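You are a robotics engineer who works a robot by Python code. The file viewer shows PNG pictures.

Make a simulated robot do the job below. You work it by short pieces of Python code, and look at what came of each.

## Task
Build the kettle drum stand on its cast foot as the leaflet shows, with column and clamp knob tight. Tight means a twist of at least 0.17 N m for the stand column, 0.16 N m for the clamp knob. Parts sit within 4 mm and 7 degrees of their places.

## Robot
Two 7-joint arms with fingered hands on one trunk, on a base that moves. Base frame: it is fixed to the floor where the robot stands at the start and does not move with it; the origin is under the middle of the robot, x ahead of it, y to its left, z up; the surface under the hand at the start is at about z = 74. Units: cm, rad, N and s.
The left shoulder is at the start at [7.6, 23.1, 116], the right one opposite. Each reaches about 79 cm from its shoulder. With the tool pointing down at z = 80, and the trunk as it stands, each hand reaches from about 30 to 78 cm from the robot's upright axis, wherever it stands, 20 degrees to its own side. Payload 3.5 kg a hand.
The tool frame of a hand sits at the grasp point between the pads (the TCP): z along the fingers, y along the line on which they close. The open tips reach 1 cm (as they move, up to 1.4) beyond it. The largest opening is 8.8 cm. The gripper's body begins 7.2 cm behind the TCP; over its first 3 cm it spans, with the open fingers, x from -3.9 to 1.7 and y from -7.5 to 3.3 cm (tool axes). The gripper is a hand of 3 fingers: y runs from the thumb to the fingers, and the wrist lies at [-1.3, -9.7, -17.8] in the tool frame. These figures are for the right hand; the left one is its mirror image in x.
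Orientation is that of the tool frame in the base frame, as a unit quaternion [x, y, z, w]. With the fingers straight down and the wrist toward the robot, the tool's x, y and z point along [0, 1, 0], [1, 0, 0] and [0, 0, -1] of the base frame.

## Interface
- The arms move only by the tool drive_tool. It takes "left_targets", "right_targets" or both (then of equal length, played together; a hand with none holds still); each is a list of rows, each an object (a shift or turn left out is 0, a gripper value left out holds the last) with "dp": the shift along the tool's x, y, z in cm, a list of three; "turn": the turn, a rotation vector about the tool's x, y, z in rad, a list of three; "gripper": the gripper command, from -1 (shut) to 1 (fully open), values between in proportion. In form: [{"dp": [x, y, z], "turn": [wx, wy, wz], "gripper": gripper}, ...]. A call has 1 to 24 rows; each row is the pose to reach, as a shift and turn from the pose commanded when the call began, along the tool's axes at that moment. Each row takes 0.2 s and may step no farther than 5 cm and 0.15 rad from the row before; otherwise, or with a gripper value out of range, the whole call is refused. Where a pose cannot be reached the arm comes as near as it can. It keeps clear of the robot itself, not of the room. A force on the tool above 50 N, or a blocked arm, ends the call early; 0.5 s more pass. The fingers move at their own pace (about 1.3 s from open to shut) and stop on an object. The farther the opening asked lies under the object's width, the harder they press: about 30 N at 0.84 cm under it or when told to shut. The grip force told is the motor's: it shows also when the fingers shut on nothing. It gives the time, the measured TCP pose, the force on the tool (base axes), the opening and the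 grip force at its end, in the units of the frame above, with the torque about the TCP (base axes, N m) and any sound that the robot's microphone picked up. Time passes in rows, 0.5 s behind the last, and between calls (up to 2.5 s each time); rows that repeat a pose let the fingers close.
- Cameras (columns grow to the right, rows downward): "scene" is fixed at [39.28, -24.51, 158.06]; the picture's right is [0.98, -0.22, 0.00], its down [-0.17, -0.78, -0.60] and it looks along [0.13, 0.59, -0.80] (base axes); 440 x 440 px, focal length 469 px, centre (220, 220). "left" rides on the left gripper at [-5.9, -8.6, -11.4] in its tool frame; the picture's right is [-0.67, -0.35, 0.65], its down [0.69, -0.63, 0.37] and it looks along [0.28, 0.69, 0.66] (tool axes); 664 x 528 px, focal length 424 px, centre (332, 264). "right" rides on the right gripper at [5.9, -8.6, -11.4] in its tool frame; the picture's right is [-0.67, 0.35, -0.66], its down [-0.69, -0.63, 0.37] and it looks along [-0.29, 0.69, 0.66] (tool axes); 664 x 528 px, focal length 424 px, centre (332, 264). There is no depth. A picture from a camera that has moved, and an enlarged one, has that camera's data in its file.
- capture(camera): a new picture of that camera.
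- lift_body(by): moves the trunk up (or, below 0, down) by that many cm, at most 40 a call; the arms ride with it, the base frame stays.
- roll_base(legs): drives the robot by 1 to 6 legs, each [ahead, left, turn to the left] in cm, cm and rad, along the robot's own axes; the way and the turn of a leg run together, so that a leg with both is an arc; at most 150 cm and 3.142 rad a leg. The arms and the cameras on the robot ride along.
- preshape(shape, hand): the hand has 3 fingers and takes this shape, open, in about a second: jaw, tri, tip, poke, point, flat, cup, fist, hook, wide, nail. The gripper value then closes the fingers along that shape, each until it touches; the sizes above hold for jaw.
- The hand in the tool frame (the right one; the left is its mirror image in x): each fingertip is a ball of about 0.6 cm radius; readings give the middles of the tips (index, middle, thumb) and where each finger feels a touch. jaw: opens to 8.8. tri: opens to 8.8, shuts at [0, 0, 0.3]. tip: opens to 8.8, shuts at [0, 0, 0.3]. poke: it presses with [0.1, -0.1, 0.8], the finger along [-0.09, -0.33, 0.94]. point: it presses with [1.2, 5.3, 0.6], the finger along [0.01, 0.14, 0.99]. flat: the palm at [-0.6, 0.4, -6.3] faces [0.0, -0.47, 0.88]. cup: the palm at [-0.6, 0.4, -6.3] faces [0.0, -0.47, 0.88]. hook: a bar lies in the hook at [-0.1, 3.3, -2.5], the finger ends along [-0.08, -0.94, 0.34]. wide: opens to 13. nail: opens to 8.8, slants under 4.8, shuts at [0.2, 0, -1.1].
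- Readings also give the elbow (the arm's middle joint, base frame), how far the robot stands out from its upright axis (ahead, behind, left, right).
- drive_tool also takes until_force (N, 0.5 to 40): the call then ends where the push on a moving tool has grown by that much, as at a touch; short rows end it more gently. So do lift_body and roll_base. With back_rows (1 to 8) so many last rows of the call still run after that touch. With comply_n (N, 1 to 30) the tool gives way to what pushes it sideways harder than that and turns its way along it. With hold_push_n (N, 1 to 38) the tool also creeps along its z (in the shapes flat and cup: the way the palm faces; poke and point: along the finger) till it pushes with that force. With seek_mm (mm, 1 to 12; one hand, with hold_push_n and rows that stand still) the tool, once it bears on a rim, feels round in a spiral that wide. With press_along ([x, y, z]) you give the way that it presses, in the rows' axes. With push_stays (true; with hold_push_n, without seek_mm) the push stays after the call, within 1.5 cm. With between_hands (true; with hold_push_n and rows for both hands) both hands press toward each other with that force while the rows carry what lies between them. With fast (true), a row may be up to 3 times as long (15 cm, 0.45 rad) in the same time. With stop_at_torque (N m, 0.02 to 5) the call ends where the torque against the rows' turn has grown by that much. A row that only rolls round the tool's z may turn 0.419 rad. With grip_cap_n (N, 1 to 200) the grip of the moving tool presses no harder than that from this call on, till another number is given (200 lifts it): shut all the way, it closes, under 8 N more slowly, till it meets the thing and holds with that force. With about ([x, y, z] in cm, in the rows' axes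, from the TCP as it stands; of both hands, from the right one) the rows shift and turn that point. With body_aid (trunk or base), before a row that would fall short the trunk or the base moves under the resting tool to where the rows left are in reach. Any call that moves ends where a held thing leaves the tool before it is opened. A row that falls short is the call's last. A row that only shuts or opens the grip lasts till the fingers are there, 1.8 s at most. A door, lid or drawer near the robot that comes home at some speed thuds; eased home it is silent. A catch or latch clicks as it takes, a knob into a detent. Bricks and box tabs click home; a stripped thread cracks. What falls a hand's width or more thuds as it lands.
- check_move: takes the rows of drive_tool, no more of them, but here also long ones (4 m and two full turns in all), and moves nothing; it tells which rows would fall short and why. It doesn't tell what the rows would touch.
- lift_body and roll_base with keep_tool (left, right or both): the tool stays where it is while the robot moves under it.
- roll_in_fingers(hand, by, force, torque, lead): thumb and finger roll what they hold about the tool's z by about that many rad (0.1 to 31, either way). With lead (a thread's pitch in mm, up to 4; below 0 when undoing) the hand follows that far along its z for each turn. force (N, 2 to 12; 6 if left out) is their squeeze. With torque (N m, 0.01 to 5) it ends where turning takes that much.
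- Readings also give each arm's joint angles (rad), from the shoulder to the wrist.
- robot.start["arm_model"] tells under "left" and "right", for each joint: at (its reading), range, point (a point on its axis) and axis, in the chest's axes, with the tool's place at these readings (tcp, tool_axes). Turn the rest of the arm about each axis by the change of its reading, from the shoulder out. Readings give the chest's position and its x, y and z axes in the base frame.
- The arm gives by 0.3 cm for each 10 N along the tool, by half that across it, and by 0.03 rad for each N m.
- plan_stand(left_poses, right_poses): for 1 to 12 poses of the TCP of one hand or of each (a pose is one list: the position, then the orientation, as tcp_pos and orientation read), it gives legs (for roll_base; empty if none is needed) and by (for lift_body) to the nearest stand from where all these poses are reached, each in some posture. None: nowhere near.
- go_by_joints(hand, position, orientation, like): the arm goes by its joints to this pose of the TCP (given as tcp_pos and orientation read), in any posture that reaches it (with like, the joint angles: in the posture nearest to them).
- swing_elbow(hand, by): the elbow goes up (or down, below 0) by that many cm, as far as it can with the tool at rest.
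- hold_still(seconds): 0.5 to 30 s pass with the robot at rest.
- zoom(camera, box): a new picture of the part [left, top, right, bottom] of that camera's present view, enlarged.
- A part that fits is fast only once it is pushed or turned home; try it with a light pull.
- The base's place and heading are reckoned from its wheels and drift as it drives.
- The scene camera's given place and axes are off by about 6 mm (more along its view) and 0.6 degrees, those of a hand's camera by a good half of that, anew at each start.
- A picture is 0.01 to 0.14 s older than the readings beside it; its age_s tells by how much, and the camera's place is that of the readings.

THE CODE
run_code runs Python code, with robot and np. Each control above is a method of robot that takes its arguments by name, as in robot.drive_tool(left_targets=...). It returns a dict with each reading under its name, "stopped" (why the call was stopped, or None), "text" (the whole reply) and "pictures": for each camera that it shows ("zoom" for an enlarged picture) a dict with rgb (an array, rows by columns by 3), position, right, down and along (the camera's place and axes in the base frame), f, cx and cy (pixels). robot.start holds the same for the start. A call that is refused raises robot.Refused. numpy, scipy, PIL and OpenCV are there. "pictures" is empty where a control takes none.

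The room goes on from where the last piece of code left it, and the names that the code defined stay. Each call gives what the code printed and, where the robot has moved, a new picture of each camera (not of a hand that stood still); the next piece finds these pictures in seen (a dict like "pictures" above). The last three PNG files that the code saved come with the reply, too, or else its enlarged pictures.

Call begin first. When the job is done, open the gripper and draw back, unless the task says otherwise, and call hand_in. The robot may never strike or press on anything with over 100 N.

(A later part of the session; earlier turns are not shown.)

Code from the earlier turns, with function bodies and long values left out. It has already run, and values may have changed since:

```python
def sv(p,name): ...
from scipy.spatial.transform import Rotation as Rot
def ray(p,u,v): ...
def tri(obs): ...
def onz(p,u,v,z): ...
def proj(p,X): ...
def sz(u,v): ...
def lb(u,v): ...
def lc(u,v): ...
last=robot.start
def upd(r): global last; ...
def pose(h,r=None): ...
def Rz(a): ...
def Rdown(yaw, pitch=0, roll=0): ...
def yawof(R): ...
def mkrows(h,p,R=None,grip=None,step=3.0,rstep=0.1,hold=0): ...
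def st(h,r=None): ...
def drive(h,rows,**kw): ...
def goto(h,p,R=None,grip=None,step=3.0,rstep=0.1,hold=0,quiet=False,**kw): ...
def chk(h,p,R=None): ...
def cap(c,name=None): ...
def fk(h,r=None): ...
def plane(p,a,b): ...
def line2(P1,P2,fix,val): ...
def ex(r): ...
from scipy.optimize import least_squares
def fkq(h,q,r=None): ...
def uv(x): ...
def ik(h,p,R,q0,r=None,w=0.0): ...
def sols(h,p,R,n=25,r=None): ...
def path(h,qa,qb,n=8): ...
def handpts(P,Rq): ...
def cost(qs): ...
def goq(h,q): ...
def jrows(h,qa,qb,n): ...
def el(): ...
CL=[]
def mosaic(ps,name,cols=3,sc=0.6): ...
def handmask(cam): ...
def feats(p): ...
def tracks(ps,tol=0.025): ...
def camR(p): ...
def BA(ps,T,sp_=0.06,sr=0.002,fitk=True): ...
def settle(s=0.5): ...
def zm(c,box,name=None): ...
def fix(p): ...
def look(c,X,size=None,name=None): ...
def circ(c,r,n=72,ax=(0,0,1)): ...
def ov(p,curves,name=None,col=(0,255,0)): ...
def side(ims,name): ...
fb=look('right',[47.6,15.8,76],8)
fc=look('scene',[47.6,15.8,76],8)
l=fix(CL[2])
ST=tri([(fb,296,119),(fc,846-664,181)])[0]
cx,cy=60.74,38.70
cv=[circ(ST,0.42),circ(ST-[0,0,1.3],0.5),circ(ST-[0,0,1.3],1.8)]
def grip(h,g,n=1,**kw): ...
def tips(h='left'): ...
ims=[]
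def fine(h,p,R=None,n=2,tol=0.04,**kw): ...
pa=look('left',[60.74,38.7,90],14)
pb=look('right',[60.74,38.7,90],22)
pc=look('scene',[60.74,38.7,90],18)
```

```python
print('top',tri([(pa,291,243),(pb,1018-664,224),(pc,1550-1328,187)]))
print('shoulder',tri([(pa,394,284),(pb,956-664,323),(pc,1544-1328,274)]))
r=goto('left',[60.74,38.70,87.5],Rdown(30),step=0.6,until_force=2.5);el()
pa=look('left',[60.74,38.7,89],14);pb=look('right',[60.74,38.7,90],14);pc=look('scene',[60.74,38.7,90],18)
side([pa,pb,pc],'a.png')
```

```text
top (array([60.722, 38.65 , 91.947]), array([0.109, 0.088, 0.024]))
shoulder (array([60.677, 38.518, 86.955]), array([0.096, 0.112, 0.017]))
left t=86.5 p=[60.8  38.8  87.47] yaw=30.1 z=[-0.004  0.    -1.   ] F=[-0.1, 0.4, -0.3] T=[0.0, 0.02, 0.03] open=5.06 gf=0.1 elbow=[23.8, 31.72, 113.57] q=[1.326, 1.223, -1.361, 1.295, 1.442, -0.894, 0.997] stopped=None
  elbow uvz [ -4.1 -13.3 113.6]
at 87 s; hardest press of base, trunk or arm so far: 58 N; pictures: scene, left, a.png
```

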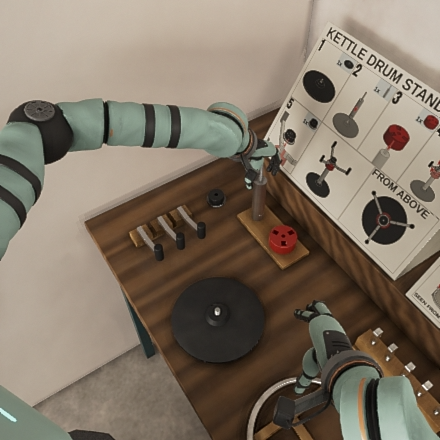

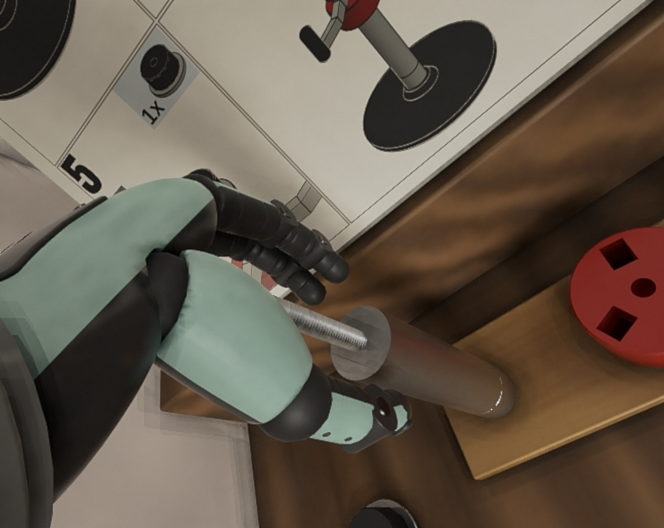

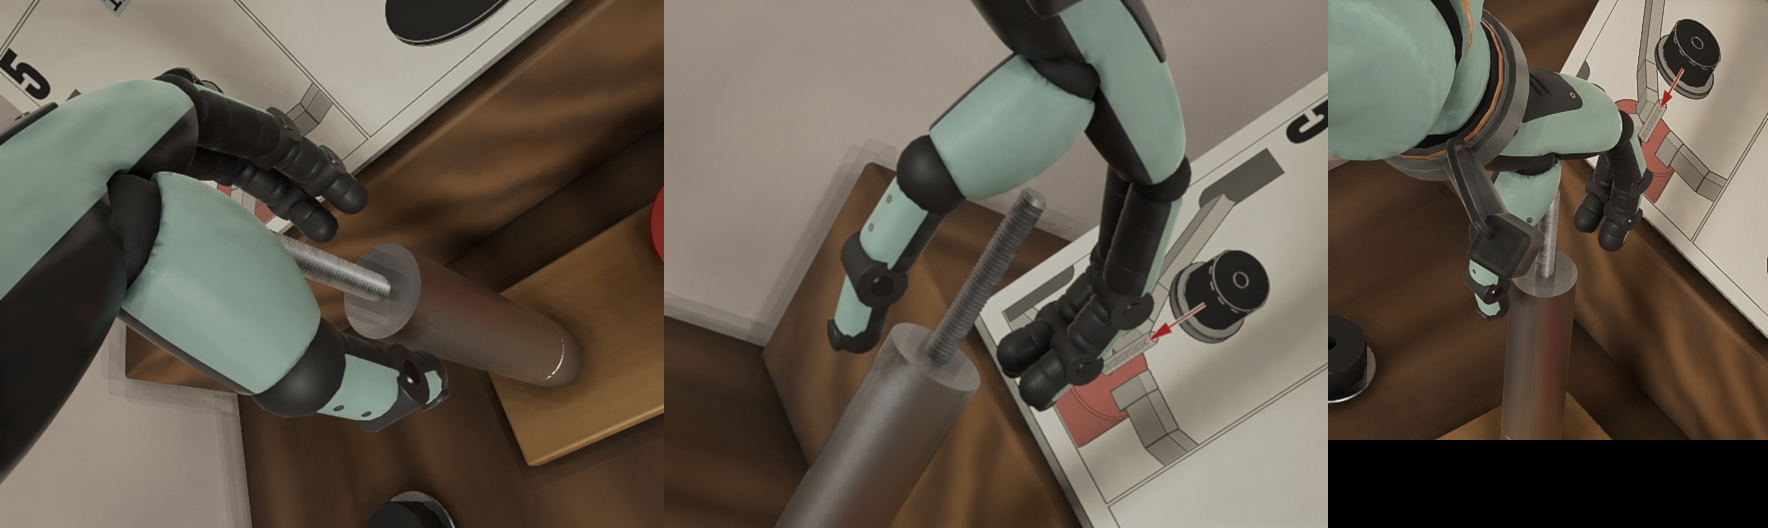

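```python
r=goto('left',[60.73,38.68,86.3],Rdown(30),step=0.3,until_force=2.0);el()
grip('left',-0.2);st('left');tips()
pa=look('left',[60.74,38.7,87],12);pb=look('right',[60.74,38.7,89],12);pc=look('scene',[60.74,38.7,88],16)
side([pa,pb,pc],'a.png')
```

```text
left t=87.7 p=[60.71 38.51 86.25] yaw=30.1 z=[-0.003 -0.001 -1.   ] F=[0.4, -0.8, 0.4] T=[-0.01, 0.01, 0.01] open=5.06 gf=0.1 elbow=[24.05, 31.52, 112.92] q=[1.306, 1.213, -1.363, 1.293, 1.412, -0.873, 1.011] stopped=None
  elbow uvz [ -3.9 -13.6 112.9]  
left t=89.0 p=[60.7  38.52 86.27] yaw=30.1 z=[-0.004  0.    -1.   ] F=[-0.4, 0.6, 0.3] T=[0.02, 0.02, 0.01] open=3.3 gf=0.0 elbow=[24.05, 31.52, 112.92] q=[1.306, 1.213, -1.363, 1.293, 1.412, -0.873, 1.011] stopped=None
  tips [[-0.84, 2.44, 0.29], [0.68, 2.41, 0.42], [0.0, -2.4, 0.33]] open 3.3 gf 0.0 []
at 89 s; hardest press of base, trunk or arm so far: 58 N; pictures: scene, left, a.png
```

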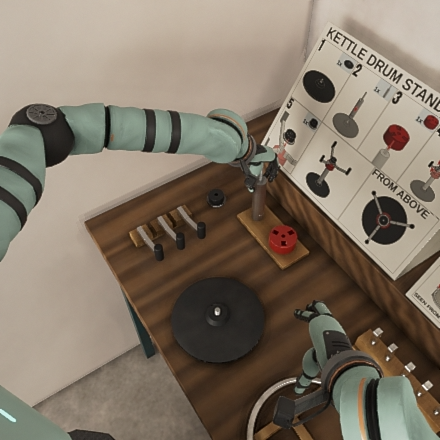

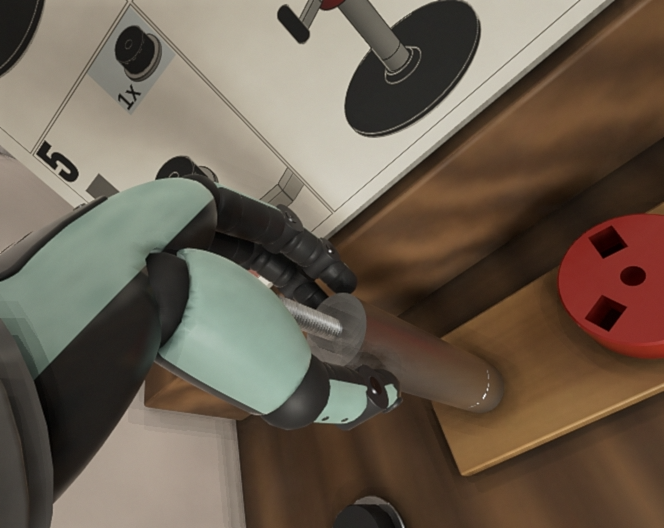

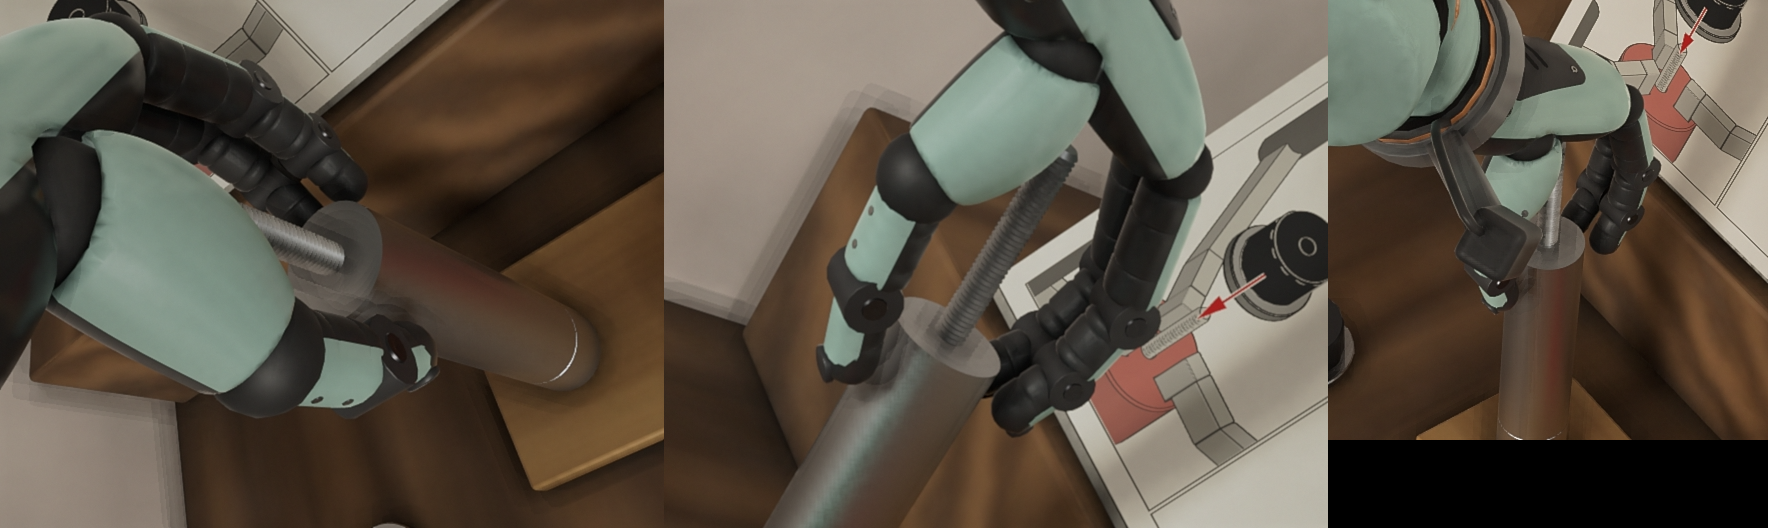

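```python
fine('left',np.array([60.73,38.66,86.25]),Rdown(30),n=1)
r=grip('left',-1,grip_cap_n=6);st('left');tips();print(r['text'])
r=grip('left',-1,3,grip_cap_n=25);st('left');tips();ex(r)
pa=look('left',[60.74,38.7,83],16);pb=look('right',[60.74,38.7,85],22);pc=look('scene',[60.74,38.7,84],20)
side([pa,pb,pc],'a.png')
```

```text
left t=89.5 p=[60.76 38.79 86.3 ] yaw=30.0 z=[ 0.003 -0.002 -1.   ] F=[0.2, 0.0, -0.3] T=[-0.01, 0.0, -0.01] open=3.48 gf=0.0 elbow=[23.97, 31.69, 112.78] q=[1.3, 1.215, -1.36, 1.292, 1.412, -0.86, 1.004] stopped=None
left t=90.7 p=[60.76 38.79 86.29] yaw=30.0 z=[ 0.003 -0.002 -1.   ] F=[0.4, -1.3, 0.0] T=[0.03, -0.01, -0.03] open=1.99 gf=4.1 elbow=[23.97, 31.69, 112.78] q=[1.3, 1.216, -1.36, 1.292, 1.412, -0.86, 1.004] stopped=None
  tips [[-0.73, 1.75, 0.46], [0.71, 1.56, 0.47], [0.04, -1.84, 0.32]] open 1.99 gf 4.1 [('left_touch', [[-0.65, 1.27, 0.34], [0.42, 1.16, 0.39], [0.08, -1.39, 0.37]])]
t: 90.7
left_tcp_pos: [60.76, 38.79, 86.29]
left_orientation: [0.5, 0.866, 0.0, 0.002]
left_contact_force: [0.4, -1.3, 0.0]
left_mean force: [0.0, 0.06, 0.21]
left_torque: [0.03, -0.01, -0.03]
left_opening: 1.99
left_gripper_force: 4.1
left_shape: tri
left_fingertips: [[-0.73, 1.75, 0.46], [0.71, 1.56, 0.47], [0.04, -1.84, 0.32]]
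left_touch: [[-0.65, 1.27, 0.34], [0.42, 1.16, 0.39], [0.08, -1.39, 0.37]]
left_joint angles: [1.3, 1.216, -1.36, 1.292, 1.412, -0.86, 1.004]
left_elbow: [23.97, 31.69, 112.78]
right_tcp_pos: [54.09, -2.16, 98.1]
right_orientation: [0.161, 0.974, 0.107, -0.115]
right_contact_force: [-0.2, 1.1, -0.6]
right_mean force: [-0.34, -0.16, -0.04]
right_torque: [0.02, 0.03, -0.03]
right_opening: 8.75
right_gripper_force: 0.1
right_shape: jaw
right_fingertips: [[0.52, 4.93, 0.21], [-0.93, 5.03, 0.27], [0.09, -5.01, 0.08]]
right_joint angles: [1.489, 0.881, -1.201, 2.046, -2.194, 0.906, -2.569]
right_elbow: [59.6, -44.48, 113.46]
left joints allow a turn about the tool's z of: [1.047, -1.571]
trunk travel left (down, up): [-21.1, 24.4]
robot x, y, heading: [13.24, -21.3, 0.35]
stands out: [69.4, 26.0, 53.1, 43.2]
chest position: [15.76, -20.32, 113.45]
chest axes: [[0.9269, 0.3397, -0.1597], [-0.3442, 0.9389, -0.0009], [0.1496, 0.0558, 0.9872]]
hardest press of base, trunk or arm so far: 58 N
stops so far: 1
left t=92.2 p=[60.81 38.76 86.28] yaw=30.0 z=[ 0.003 -0.002 -1.   ] F=[-0.4, 0.4, 0.6] T=[0.04, -0.04, -0.02] open=1.78 gf=22.2 elbow=[24.09, 31.73, 112.66] q=[1.302, 1.215, -1.36, 1.292, 1.41, -0.86, 1.007] stopped=None
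  tips [[-0.84, 1.61, 0.33], [0.74, 1.51, 0.38], [-0.07, -1.57, 0.2]] open 1.78 gf 22.2 [('left_touch', [[-0.71, 1.34, 0.28], [0.55, 1.19, 0.43], [0.01, -1.32, 0.18]])]
left_mean force: [0.06, 0.05, 0.19] | left_touch: [[-0.71, 1.34, 0.28], [0.55, 1.19, 0.43], [0.01, -1.32, 0.18]] | right_mean force: [0.04, -0.03, 0.04] | left joints allow a turn about the tool's z of: [1.047, -1.571] | trunk travel left (down, up): [-21.1, 24.4] | robot x, y, heading: [13.24, -21.3, 0.35] | stands out: [69.4, 26.0, 53.1, 43.2] | chest position: [15.78, -20.29, 113.45]
at 92 s; hardest press of base, trunk or arm so far: 58 N; pictures: scene, left, a.png
```

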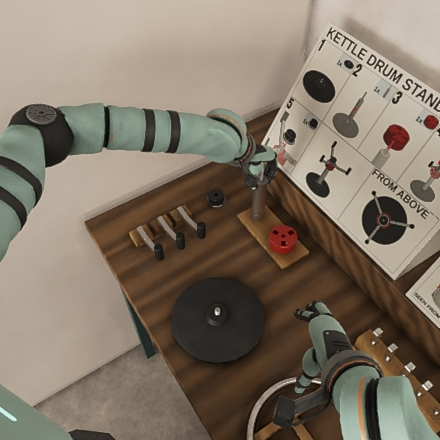

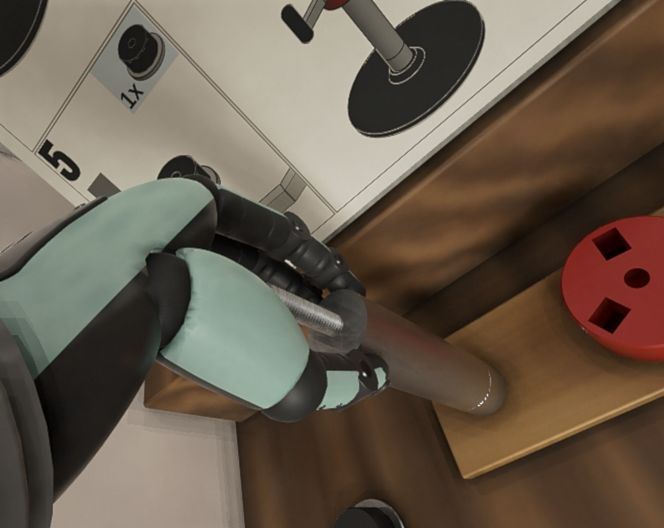

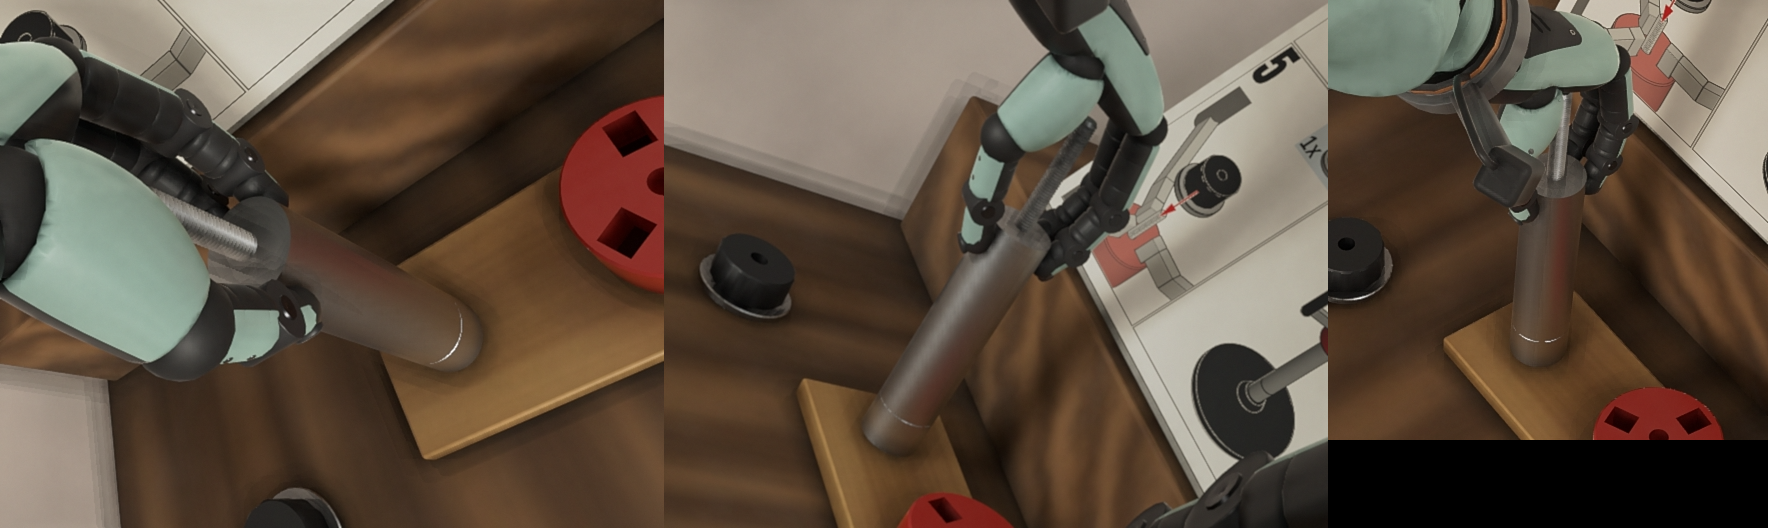

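```python
p0,Ra=pose('left')
r=goto('left',p0+[0,0,1.0],step=0.25,until_force=8,hold=2);ex(r)
if not r['stopped']:
    r=goto('left',p0+[0,0,5],step=0.8,hold=3);ex(r);el();tips()
p1=pose('left')[0]
pa=look('left',p1-[0,0,5],14);pb=look('right',p1-[0,0,4],22);pc=look('scene',p1-[0,0,5],20)
side([pa,pb,pc],'a.png')
```

```text
left t=93.5 p=[60.76 38.79 87.34] yaw=30.0 z=[ 0.003 -0.002 -1.   ] F=[-0.5, -0.4, -1.6] T=[0.06, 0.01, -0.03] open=1.74 gf=25.2 elbow=[23.75, 31.98, 112.64] q=[1.314, 1.229, -1.354, 1.307, 1.426, -0.883, 1.009] stopped=None
left_mean force: [0.05, 0.1, -1.75] | left_touch: [[-0.59, 1.37, 0.33], [0.48, 1.38, 0.6], [-0.02, -1.25, 0.19]] | right_mean force: [-0.06, 0.05, -0.63] | left joints allow a turn about the tool's z of: [1.047, -1.571] | trunk travel left (down, up): [-21.1, 24.4] | robot x, y, heading: [13.24, -21.3, 0.35] | stands out: [69.3, 26.0, 53.3, 43.2] | chest position: [15.77, -20.3, 113.45]
left t=95.2 p=[60.84 38.76 91.19] yaw=30.0 z=[ 0.003 -0.002 -1.   ] F=[-0.3, 0.2, -1.0] T=[0.02, 0.0, -0.04] open=1.74 gf=24.9 elbow=[23.43, 32.11, 114.77] q=[1.37, 1.269, -1.328, 1.339, 1.501, -0.97, 0.993] stopped=None
left_mean force: [-0.06, 0.14, -2.26] | left_touch: [[-0.63, 1.27, 0.33], [0.5, 1.15, 0.55], [0.01, -1.26, 0.18]] | right_mean force: [-0.18, 0.25, 0.1] | left joints allow a turn about the tool's z of: [1.047, -1.571] | trunk travel left (down, up): [-21.1, 24.4] | robot x, y, heading: [13.24, -21.3, 0.35] | stands out: [69.4, 26.0, 53.6, 43.1] | chest position: [15.78, -20.29, 113.45]
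  elbow uvz [ -4.3 -12.8 114.8]  
  tips [[-0.71, 1.6, 0.29], [0.73, 1.55, 0.39], [0.03, -1.69, 0.18]] open 1.74 gf 24.9 [('left_touch', [[-0.63, 1.27, 0.33], [0.5, 1.15, 0.55], [0.01, -1.26, 0.18]])]
at 95 s; hardest press of base, trunk or arm so far: 58 N; pictures: scene, left, a.png
```

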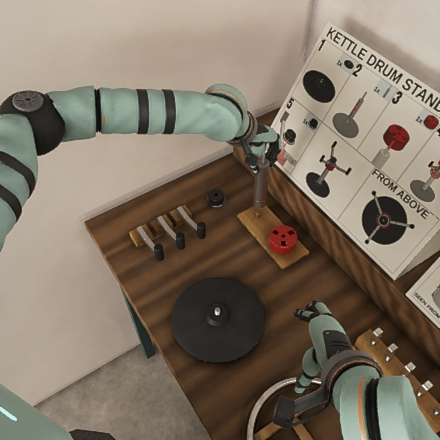

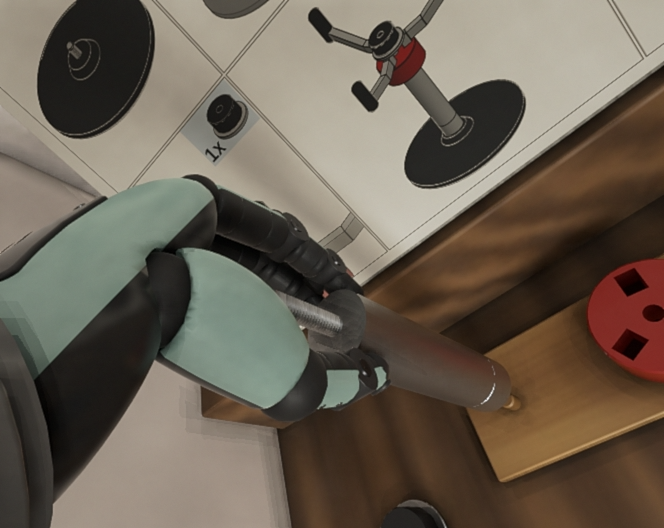

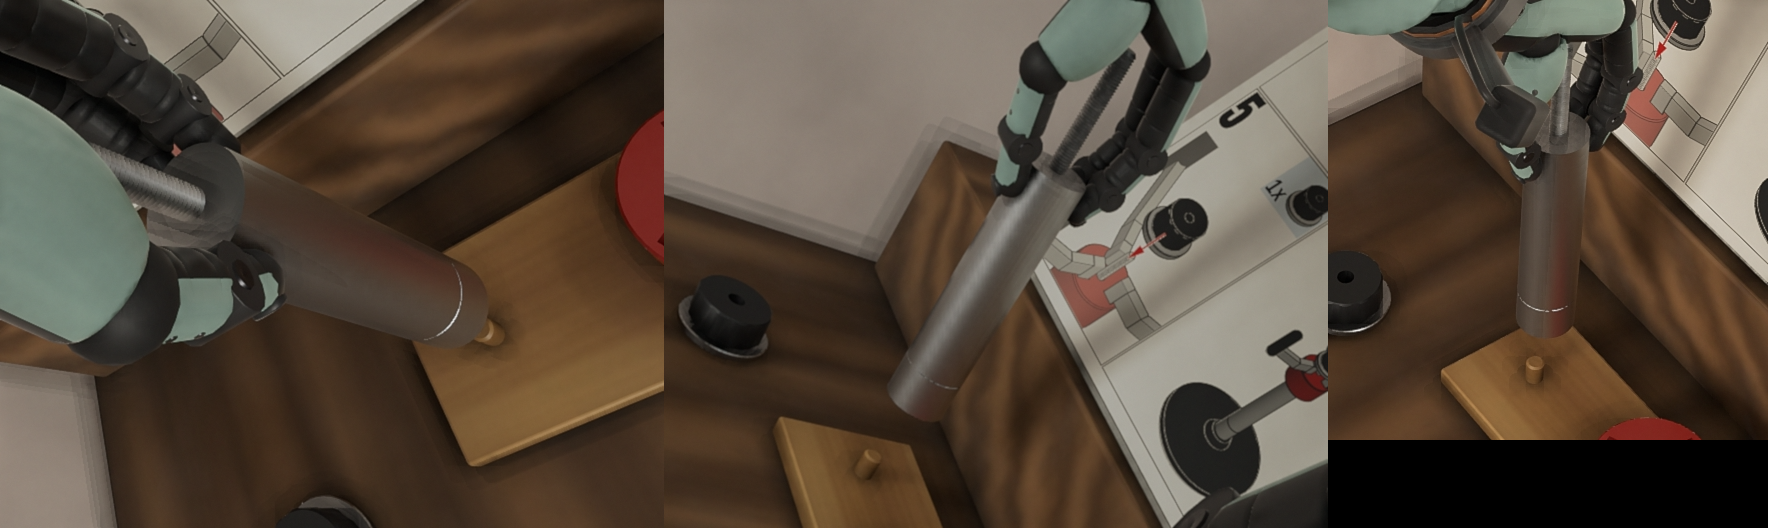

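```python
r=goto('left',[60.8,38.7,94.5],step=1.5)
r=goto('left',[46.45,16.17,94.5],Rdown(30),step=1.8);el();ex(r)
fine('left',np.array([46.45,16.17,91.2]),Rdown(30),step=1);el();ex(last)
p1=pose('left')[0]
pa=look('left',ST+[0,0,1],8);pb=look('right',ST+[0,0,1.5],8);pc=look('scene',ST+[0,0,1.5],8)
side([pa,pb,pc],'a.png')
```

```text
left t=96.2 p=[60.72 38.64 94.62] yaw=30.0 z=[ 0.003 -0.002 -1.   ] F=[1.0, 0.1, -1.0] T=[0.0, -0.01, -0.03] open=1.74 gf=25.2 elbow=[22.5, 31.93, 116.49] q=[1.419, 1.3, -1.306, 1.36, 1.564, -1.047, 0.988] stopped=None
left t=99.8 p=[46.36 16.17 94.42] yaw=30.0 z=[ 0.003 -0.002 -1.   ] F=[0.8, -0.4, -2.1] T=[0.0, -0.01, 0.01] open=1.73 gf=24.9 elbow=[18.4, 32.89, 119.52] q=[1.489, 1.478, -1.396, 2.445, 1.353, -1.566, 2.105] stopped=None
  elbow uvz [ -8.7 -10.3 119.5]  
left_touch: [[-0.62, 1.34, 0.31], [0.54, 1.26, 0.53], [0.04, -1.25, 0.16]] | left joints allow a turn about the tool's z of: [2.618, -0.524] | trunk travel left (down, up): [-21.1, 24.4] | robot x, y, heading: [13.24, -21.3, 0.35] | stands out: [50.1, 26.0, 56.1, 43.2] | chest position: [15.69, -20.34, 113.45]
left t=101.5 p=[46.49 16.14 91.4 ] yaw=29.6 z=[ 0.003  0.005 -1.   ] F=[-0.2, -0.2, -1.2] T=[0.02, 0.01, -0.02] open=1.73 gf=25.2 elbow=[18.84, 33.26, 117.8] q=[1.407, 1.435, -1.424, 2.423, 1.227, -1.543, 2.124] stopped=None
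  elbow uvz [ -8.2 -10.1 117.8]  
left_touch: [[-0.61, 1.29, 0.27], [0.54, 1.18, 0.37], [-0.01, -1.33, 0.27]] | left joints allow a turn about the tool's z of: [0.873, -0.524] | trunk travel left (down, up): [-21.1, 24.4] | robot x, y, heading: [13.24, -21.3, 0.35] | stands out: [50.1, 26.0, 56.0, 43.2] | chest position: [15.67, -20.33, 113.45]
at 101 s; hardest press of base, trunk or arm so far: 58 N; pictures: scene, left, a.png
```

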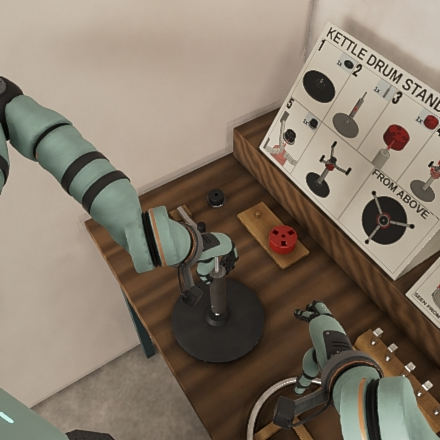

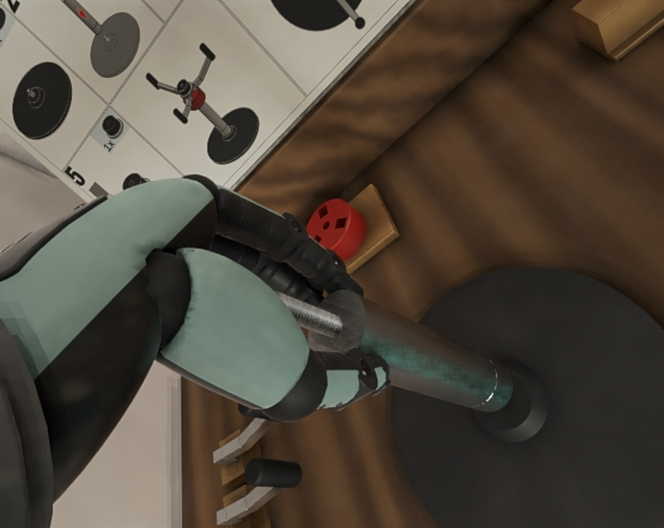

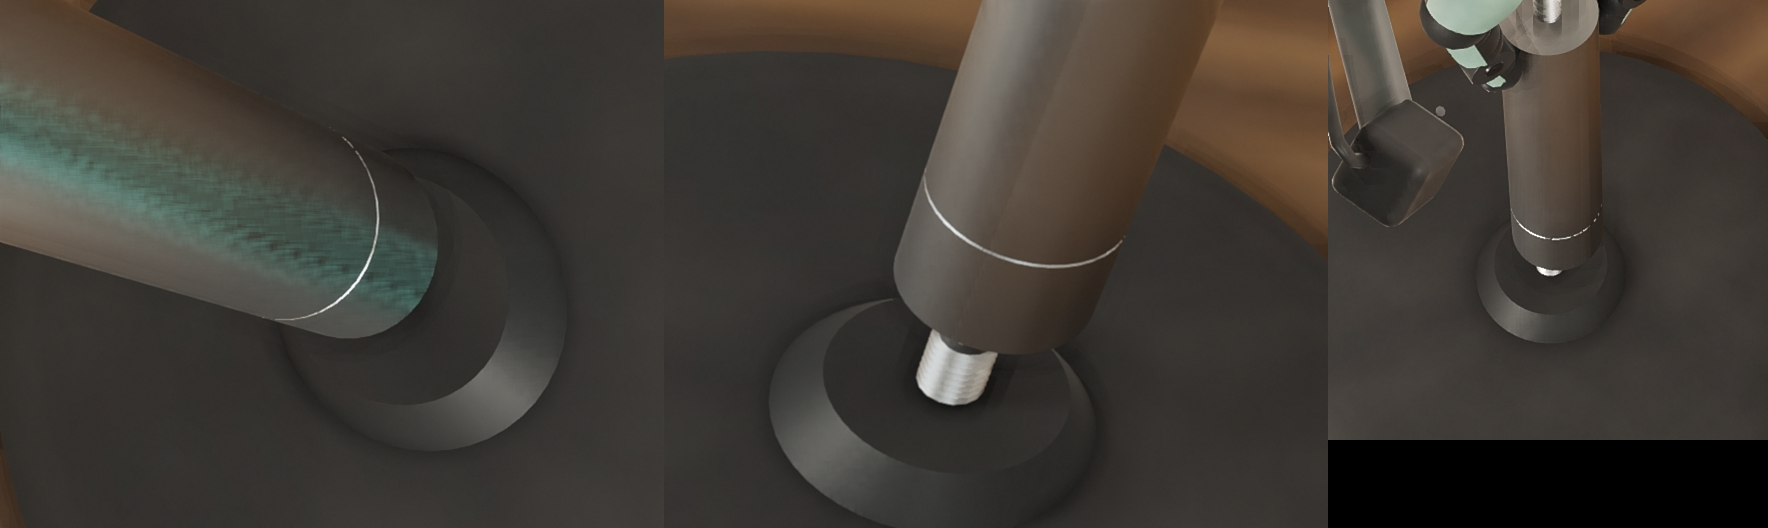

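```python
def fitcyl(obs,x0,zref,r=None):
    # obs: (pic,u,v) silhouette points; returns xy at zref, slopes, radius
    rs=[ray(*o) for o in obs]
    def f(x):
        a=np.array([x[2],x[3],1.]);a/=np.linalg.norm(a);c=np.array([x[0],x[1],zref])
        out=[]
        for o,d in rs:
            n=np.cross(a,d);out.append(abs((o-c)@n)/np.linalg.norm(n)-(r or x[4]))
        return np.r_[out,1e-3*(x[4]-1.35)]
    s=least_squares(f,[x0[0],x0[1],0,0,1.35]);return s.x,s.fun.round(3)
def fitcirc(obs,x0,r=None,z=None,r0=1.35,loss='linear'):
    rs=[ray(*o) for o in obs];O=np.array([a for a,b in rs]);D=np.array([b for a,b in rs])
    def f(x):
        zz=x[2] if z is None else z
        P=O+D*((zz-O[:,2])/D[:,2])[:,None]
        return np.r_[np.linalg.norm(P[:,:2]-x[:2],axis=1)-(r or x[3]),1e-4*(x[2]-x0[2]),1e-4*(x[3]-r0)]
    s=least_squares(f,np.r_[x0,r0],loss=loss,f_scale=0.03);return s.x,np.sqrt(np.mean(s.fun**2)).round(3)
obs=[(pb,925-664,178),(pb,984-664,3),(pb,1125-664,238),(pb,1221-664,3),(pa,343,137),(pa,100,24),(pa,272,319),(pa,3,242),(pc,1512-1328,207),(pc,1503-1328,95),(pc,1602-1328,207),(pc,1600-1328,60)]
print(fitcyl(obs,ST,80.1))
seam=[(pb,927-664,192),(pb,960-664,233),(pb,1000-664,257),(pb,1055-664,266),(pb,1105-664,254),(pa,360,155),(pa,378,215),(pa,363,275),(pa,325,310),(pa,290,319),(pc,1520-1328,224),(pc,1555-1328,239),(pc,1590-1328,227)]
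print('seam',fitcirc(seam,ST+[0,0,3]))
bot=[(pb,897-664,290),(pb,930-664,329),(pb,1020-664,353),(pb,1070-664,340),(pa,438,235),(pa,425,292),(pa,390,327),(pa,350,338),(pc,1525-1328,256),(pc,1560-1328,269),(pc,1590-1328,258)]
print('bottom',fitcirc(bot,ST+[0,0,1.5]))
boss=[(pb,823-664,375),(pb,870-664,447),(pb,960-664,473),(pb,1040-664,448),(pb,1069-664,400),(pb,850-664,318),(pa,507,300),(pa,480,375),(pa,410,405),(pa,470,210),(pc,1494-1328,268),(pc,1550-1328,314),(pc,1606-1328,270)]
print('boss',fitcirc(boss,ST-[0,0,1.4],r0=1.8))
for a in (1.5,2.6,3.2):
    print(a,robot.check_move(left_targets=[{'turn':[0,0,a*(i+1)/16]} for i in range(16)])['text'].split('\n')[:2])
```

```text
(array([46.607, 15.603,  0.002,  0.041,  1.372]), array([ 0.017,  0.03 ,  0.001, -0.03 , -0.02 , -0.029, -0.001,  0.001, -0.043, -0.002,  0.025,  0.05 ,  0.   ]))
seam (array([46.624, 15.715, 82.096,  1.376]), np.float64(0.023))
bottom (array([46.611, 15.689, 80.05 ,  1.339]), np.float64(0.038))
boss (array([46.43 , 16.191, 77.006,  1.776]), np.float64(0.03))
1.5 ['every row is in reach', 'left fingertips at the last pose, as now bent (base frame): [[46.9, 14.5, 91.0], [48.0, 15.3, 90.9], [45.6, 17.6, 91.1]]']
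2.6 ['every row is in reach', 'left fingertips at the last pose, as now bent (base frame): [[45.2, 15.1, 91.0], [46.4, 14.5, 90.9], [47.4, 17.7, 91.1]]']
3.2 ['left hand would fall short: row 15, 16 (row 15: joint 5 at its end (1 is at the shoulder); short by 0.1 cm and 0.087 rad; another posture of the arm reaches the last pose; with body_aid the robot looks for a place from which the rows are in reach)', 'left fingertips at the last pose, as now bent (base frame): [[44.8, 16.1, 91.0], [45.5, 14.9, 90.9], [48.1, 17.0, 91.1]]']
at 101 s; hardest press of base, trunk or arm so far: 58 N; pictures: scene
```

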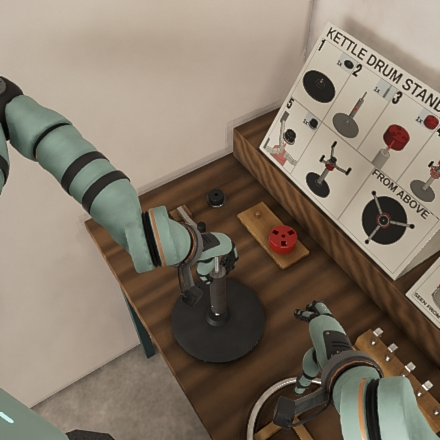

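```python
p0,Ra=pose('left')
B=np.array([46.615,15.65,80.05]);a=np.array([-0.008,0.042,1]);a/=np.linalg.norm(a)
b_t=Ra.T@(B-p0);a_t=Ra.T@a;print(b_t,a_t)
def align(a,b):
    c=np.cross(a,b);s=np.linalg.norm(c);return Rot.from_rotvec(c/(s+1e-12)*np.arctan2(s,a@b)).as_matrix()
STC=np.array([46.44,16.18,78.43])
Rt=align(a,np.array([0,0,1.]))@Ra
def shift(h,d,hold=1,**kw):
    p0,Ra=pose(h);d=np.array(d,float);n=int(max(1,np.ceil(np.linalg.norm(d)/kw.pop('step',1.0))))
    rows=[{'dp':(Ra.T@d*(i+1)/n).tolist()} for i in range(n)];rows+=[dict(rows[-1])]*hold
    return drive(h,rows,**kw)
def place(h,pt_t,target,n=3,tol=0.05,gain=0.7):
    for i in range(n):
        p0,Ra=pose(h);e=np.array(target)-(p0+Ra@pt_t)
        if np.linalg.norm(e)<tol: break
        shift(h,e*(gain if np.linalg.norm(e)<0.4 else 1))
    p0,Ra=pose(h);print('  point at',p0+Ra@pt_t)
tg=STC+[0,0,0.6]
goto('left',tg-Rt@b_t,Rt,step=0.4,rstep=0.02,hold=1)
place('left',b_t,tg);print(pose('left')[1]@a_t);st('left')
pa=look('left',ST+[0,0,1],8);pb=look('right',ST+[0,0,1.5],8);pc=look('scene',ST+[0,0,1.5],8)
p0,Ra=pose('left');B=p0+Ra@b_t;a=Ra@a_t
cv=[circ(B,1.37,ax=a),circ(B+2.03*a,1.37,ax=a),circ(B+5*a,1.37,ax=a),circ([46.43,16.19,77.0],1.78)]
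side([ov(pa,cv),ov(pb,cv),ov(pc,cv)],'a.png')
```

```text
[-0.522 -0.192 11.348] [ 0.043  0.019 -0.999]
left t=103.1 p=[46.51 16.34 90.25] yaw=29.5 z=[-0.007  0.036 -0.999] F=[-0.1, 0.5, -2.6] T=[0.05, -0.02, -0.02] open=1.73 gf=25.1 elbow=[19.92, 33.26, 116.83] q=[1.391, 1.4, -1.445, 2.417, 1.201, -1.592, 2.154] stopped=None
  point at [46.395 16.223 78.99 ]
[0.002 0.011 1.   ]
left t=104.8 p=[46.38 16.36 90.35] yaw=29.5 z=[-0.007  0.036 -0.999] F=[-0.4, 0.0, -1.8] T=[0.03, 0.0, 0.02] open=1.73 gf=25.2 elbow=[19.51, 33.0, 117.09] q=[1.395, 1.408, -1.442, 2.419, 1.208, -1.588, 2.147] stopped=None
at 105 s; hardest press of base, trunk or arm so far: 58 N; pictures: scene, left, a.png
```

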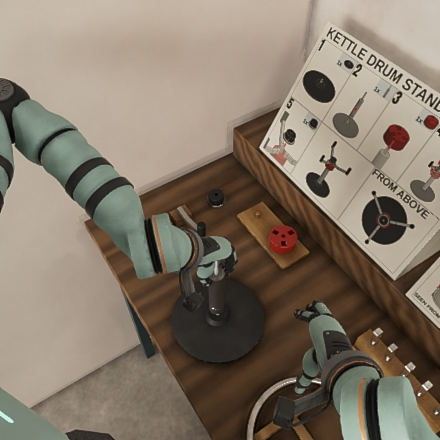

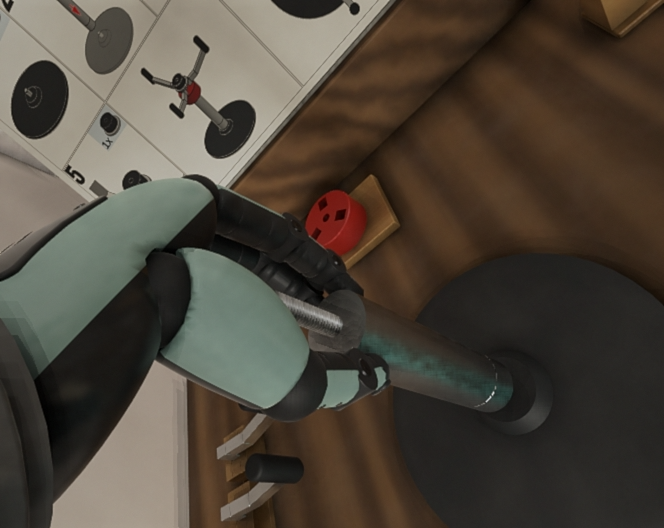

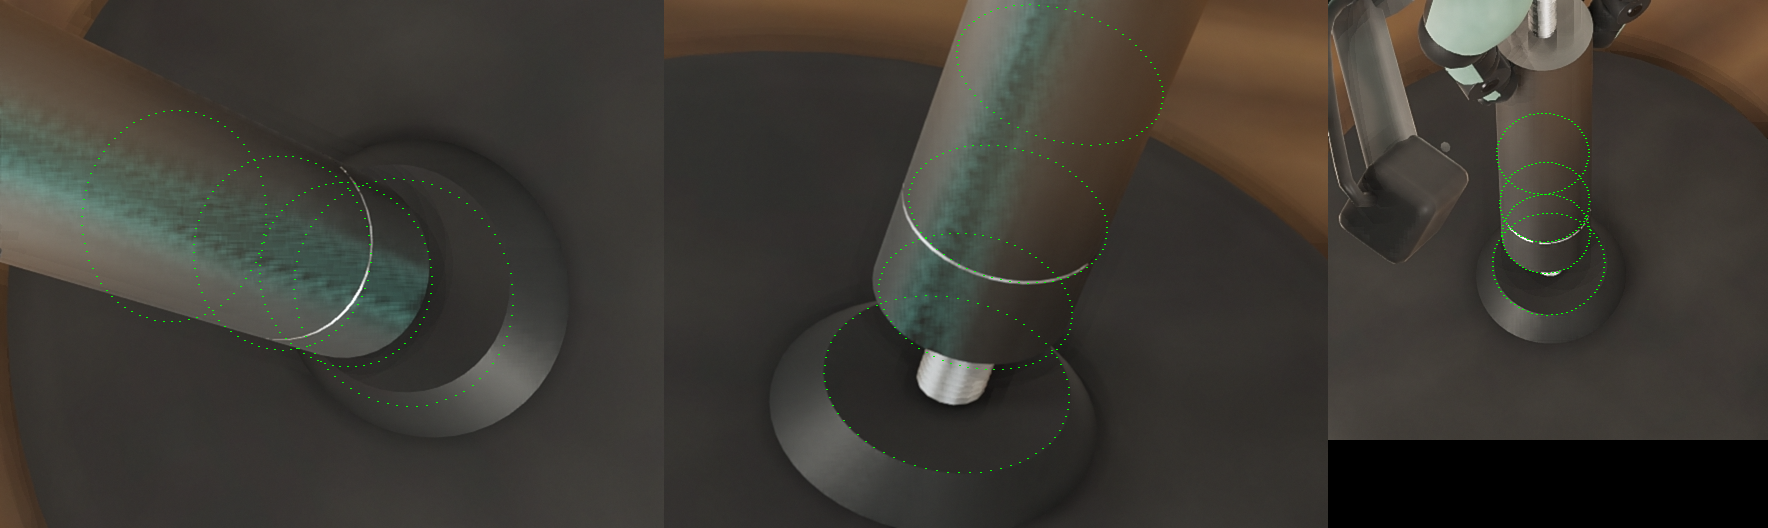

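```python
def bot(): 
    p0,Ra=pose('left');print('  bottom',p0+Ra@b_t,'axis',Ra@a_t,'meanF',last.get('left_mean force'))
shift('left',[0.06,-0.03,0]);bot()
r=shift('left',[0,0,-1.6],step=0.12,hold=0,until_force=4);st('left');bot()
settle();st('left');bot()
pa=look('left',ST+[0,0,1],8);pb=look('right',ST+[0,0,1.5],8);pc=look('scene',ST+[0,0,1.5],8)
side([pa,pb,pc],'a.png')
```

```text
bottom [46.475 16.233 79.11 ] axis [0.002 0.011 1.   ] meanF None
left t=108.7 p=[46.59 16.28 88.82] yaw=29.5 z=[-0.006  0.038 -0.999] F=[-1.7, 0.7, -0.2] T=[0.0, 0.03, -0.01] open=1.73 gf=24.8 elbow=[20.11, 33.09, 115.85] q=[1.356, 1.384, -1.454, 2.4, 1.152, -1.578, 2.157] stopped=stopped in row 14 (left hand): the force on the tool changed by as much as was asked; the commanded pose now lies on the row's line, as far along as the tool got
  bottom [46.616 16.162 77.459] axis [0.001 0.009 1.   ] meanF None
left t=109.2 p=[46.61 16.28 88.82] yaw=29.5 z=[-0.007  0.036 -0.999] F=[-5.2, 0.4, -0.8] T=[0.02, -0.01, 0.02] open=1.73 gf=25.2 elbow=[20.21, 33.13, 115.86] q=[1.356, 1.381, -1.454, 2.396, 1.154, -1.58, 2.157] stopped=None
  bottom [46.625 16.143 77.46 ] axis [0.002 0.011 1.   ] meanF [-3.28, 0.25, -0.63]
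at 109 s; hardest press of base, trunk or arm so far: 58 N; pictures: scene, left, a.png
```

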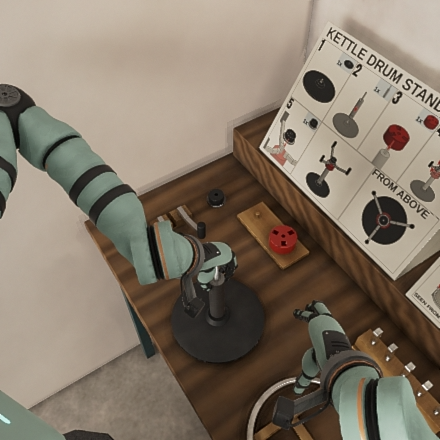

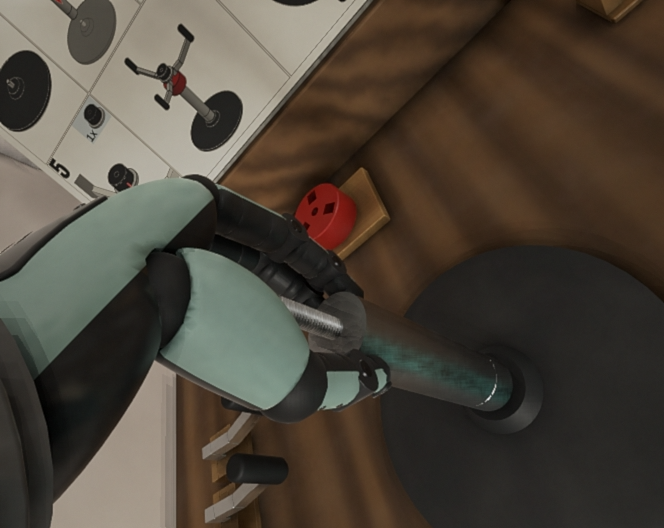

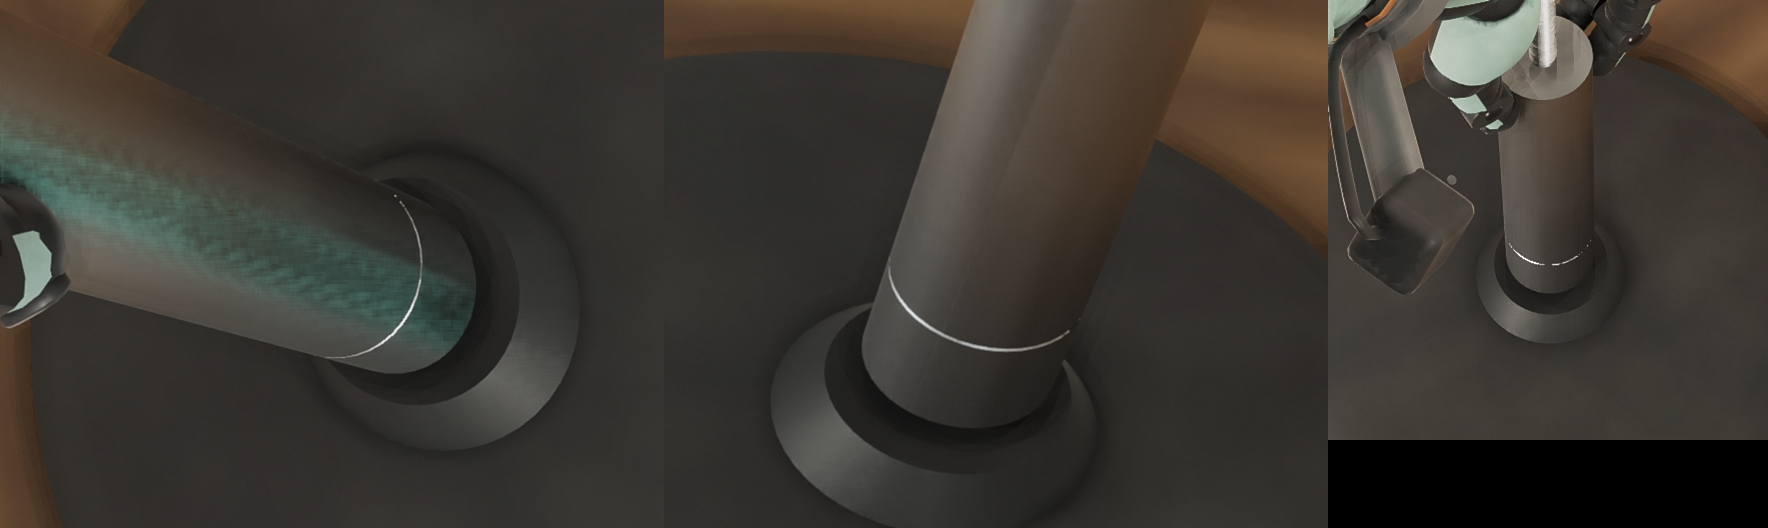

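```python
shift('left',[-0.14,0.0,0],hold=3);st('left');bot()
r=shift('left',[0,0,-0.6],step=0.06,hold=0,until_force=5);st('left');bot()
settle();st('left');bot();tips()
pb=look('right',ST+[0,0,1.5],8);pc=look('scene',ST+[0,0,1.5],8)
cv=[circ([46.43,16.19,77.0],1.78),circ([46.43,16.19,77.0+2.03],1.37)]
side([ov(pb,cv),ov(pc,cv)],'a.png')
```

```text
left t=110.0 p=[46.58 16.28 88.82] yaw=29.5 z=[-0.006  0.038 -0.999] F=[0.4, -0.7, -1.1] T=[0.0, -0.02, -0.04] open=1.73 gf=25.4 elbow=[20.1, 33.03, 116.14] q=[1.354, 1.384, -1.454, 2.402, 1.15, -1.578, 2.157] stopped=None
  bottom [46.606 16.162 77.459] axis [0.001 0.009 1.   ] meanF [-0.45, -0.12, -1.5]
left t=111.6 p=[46.55 16.28 88.82] yaw=29.5 z=[-0.006  0.038 -0.999] F=[1.6, -1.1, -0.9] T=[0.02, -0.06, -0.02] open=1.74 gf=24.8 elbow=[20.1, 33.03, 116.14] q=[1.353, 1.386, -1.452, 2.403, 1.15, -1.578, 2.157] stopped=stopped in row 5 (left hand): the force on the tool changed by as much as was asked; the commanded pose now lies on the row's line, as far along as the tool got
  bottom [46.576 16.162 77.459] axis [0.001 0.009 1.   ] meanF None
left t=112.1 p=[46.56 16.28 88.82] yaw=29.5 z=[-0.006  0.038 -0.999] F=[1.6, -0.3, -0.8] T=[0.01, -0.04, -0.01] open=1.74 gf=25.3 elbow=[20.1, 33.03, 116.14] q=[1.353, 1.386, -1.452, 2.403, 1.15, -1.578, 2.157] stopped=None
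  bottom [46.586 16.162 77.459] axis [0.001 0.009 1.   ] meanF [1.14, -0.7, -0.62]
  tips [[-0.68, 1.48, 0.38], [0.67, 1.52, 0.32], [0.03, -1.69, 0.18]] open 1.74 gf 25.3 [('left_touch', [[-0.6, 1.26, 0.23], [0.46, 1.19, 0.47], [0.0, -1.39, 0.19]])]
at 112 s; hardest press of base, trunk or arm so far: 58 N; pictures: scene, a.png
```

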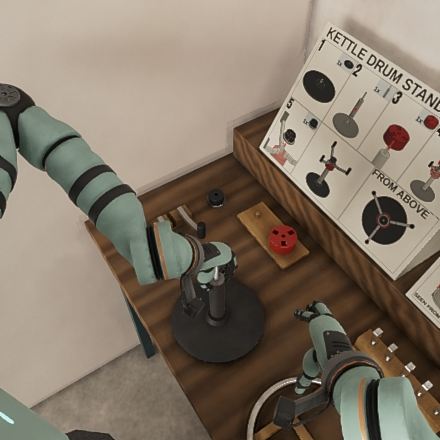

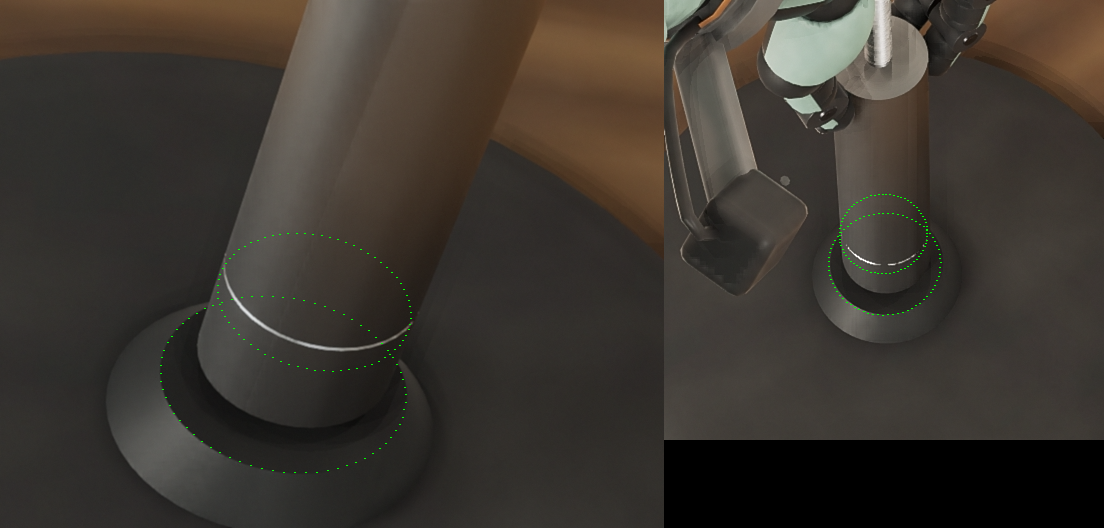

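```python
def twist(h,deg,rstep=0.1,dz=0.0,center=None,hold=0,**kw):
    # deg>0: clockwise seen from above, about a vertical line
    p0,Ra=pose(h);th=np.radians(deg);n=int(np.ceil(abs(th)/rstep));ax=Ra.T@np.array([0,0,-1.])
    rows=[]
    for i in range(1,n+1):
        d=np.array([0,0,dz*i/n])
        if center is not None:
            c=np.array([center[0],center[1],p0[2]]);d=d+c+Rz(-deg*i/n)@(p0-c)-p0
        rows.append({'dp':(Ra.T@d).tolist(),'turn':(ax*th*i/n).tolist()})
    rows+=[dict(rows[-1])]*hold
    return drive(h,rows,**kw)
try:
    r=twist('left',45,rstep=0.08,hold_push_n=3,stop_at_torque=0.2,comply_n=3)
except robot.Refused as e: print('refused',e)
st('left');ex(last);bot();el()
settle();st('left');bot();tips()
pb=look('right',ST+[0,0,1.5],8);pc=look('scene',ST+[0,0,1.5],8)
side([ov(pb,cv),ov(pc,cv)],'a.png')
```

```text
left t=114.5 p=[46.54 16.27 88.79] yaw=-15.2 z=[ 0.022  0.034 -0.999] F=[2.1, -0.7, 1.7] T=[-0.02, -0.06, 0.1] open=1.7 gf=24.8 elbow=[14.49, 33.63, 117.91] q=[1.319, 1.583, -1.473, 2.295, 1.147, -0.728, 0.908] stopped=None
left_touch: [[-0.62, 1.28, 0.35], [0.63, 1.17, 0.37], [-0.07, -1.37, 0.22]] | left joints allow a turn about the tool's z of: [0.175, -1.222] | trunk travel left (down, up): [-21.2, 24.2] | robot x, y, heading: [13.24, -21.3, 0.35] | stands out: [50.1, 26.0, 58.6, 43.2] | chest position: [15.67, -20.4, 113.56]
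  bottom [46.464 16.205 77.429] axis [0.008 0.003 1.   ] meanF None
  elbow uvz [-12.1  -8.3 117.9]  
left t=115.0 p=[46.54 16.27 88.78] yaw=-15.1 z=[ 0.022  0.034 -0.999] F=[2.3, -0.7, 2.3] T=[0.0, -0.02, -0.01] open=1.7 gf=24.6 elbow=[14.49, 33.63, 117.91] q=[1.319, 1.583, -1.473, 2.295, 1.147, -0.73, 0.909] stopped=None
  bottom [46.464 16.205 77.419] axis [0.008 0.003 1.   ] meanF [1.97, -0.35, 1.55]
  tips [[-0.71, 1.53, 0.4], [0.86, 1.39, 0.43], [0.09, -1.63, 0.19]] open 1.7 gf 24.6 [('left_touch', [[-0.51, 1.29, 0.29], [0.67, 1.16, 0.41], [-0.01, -1.24, 0.24]])]
at 115 s; hardest press of base, trunk or arm so far: 58 N; pictures: scene, left, a.png
```

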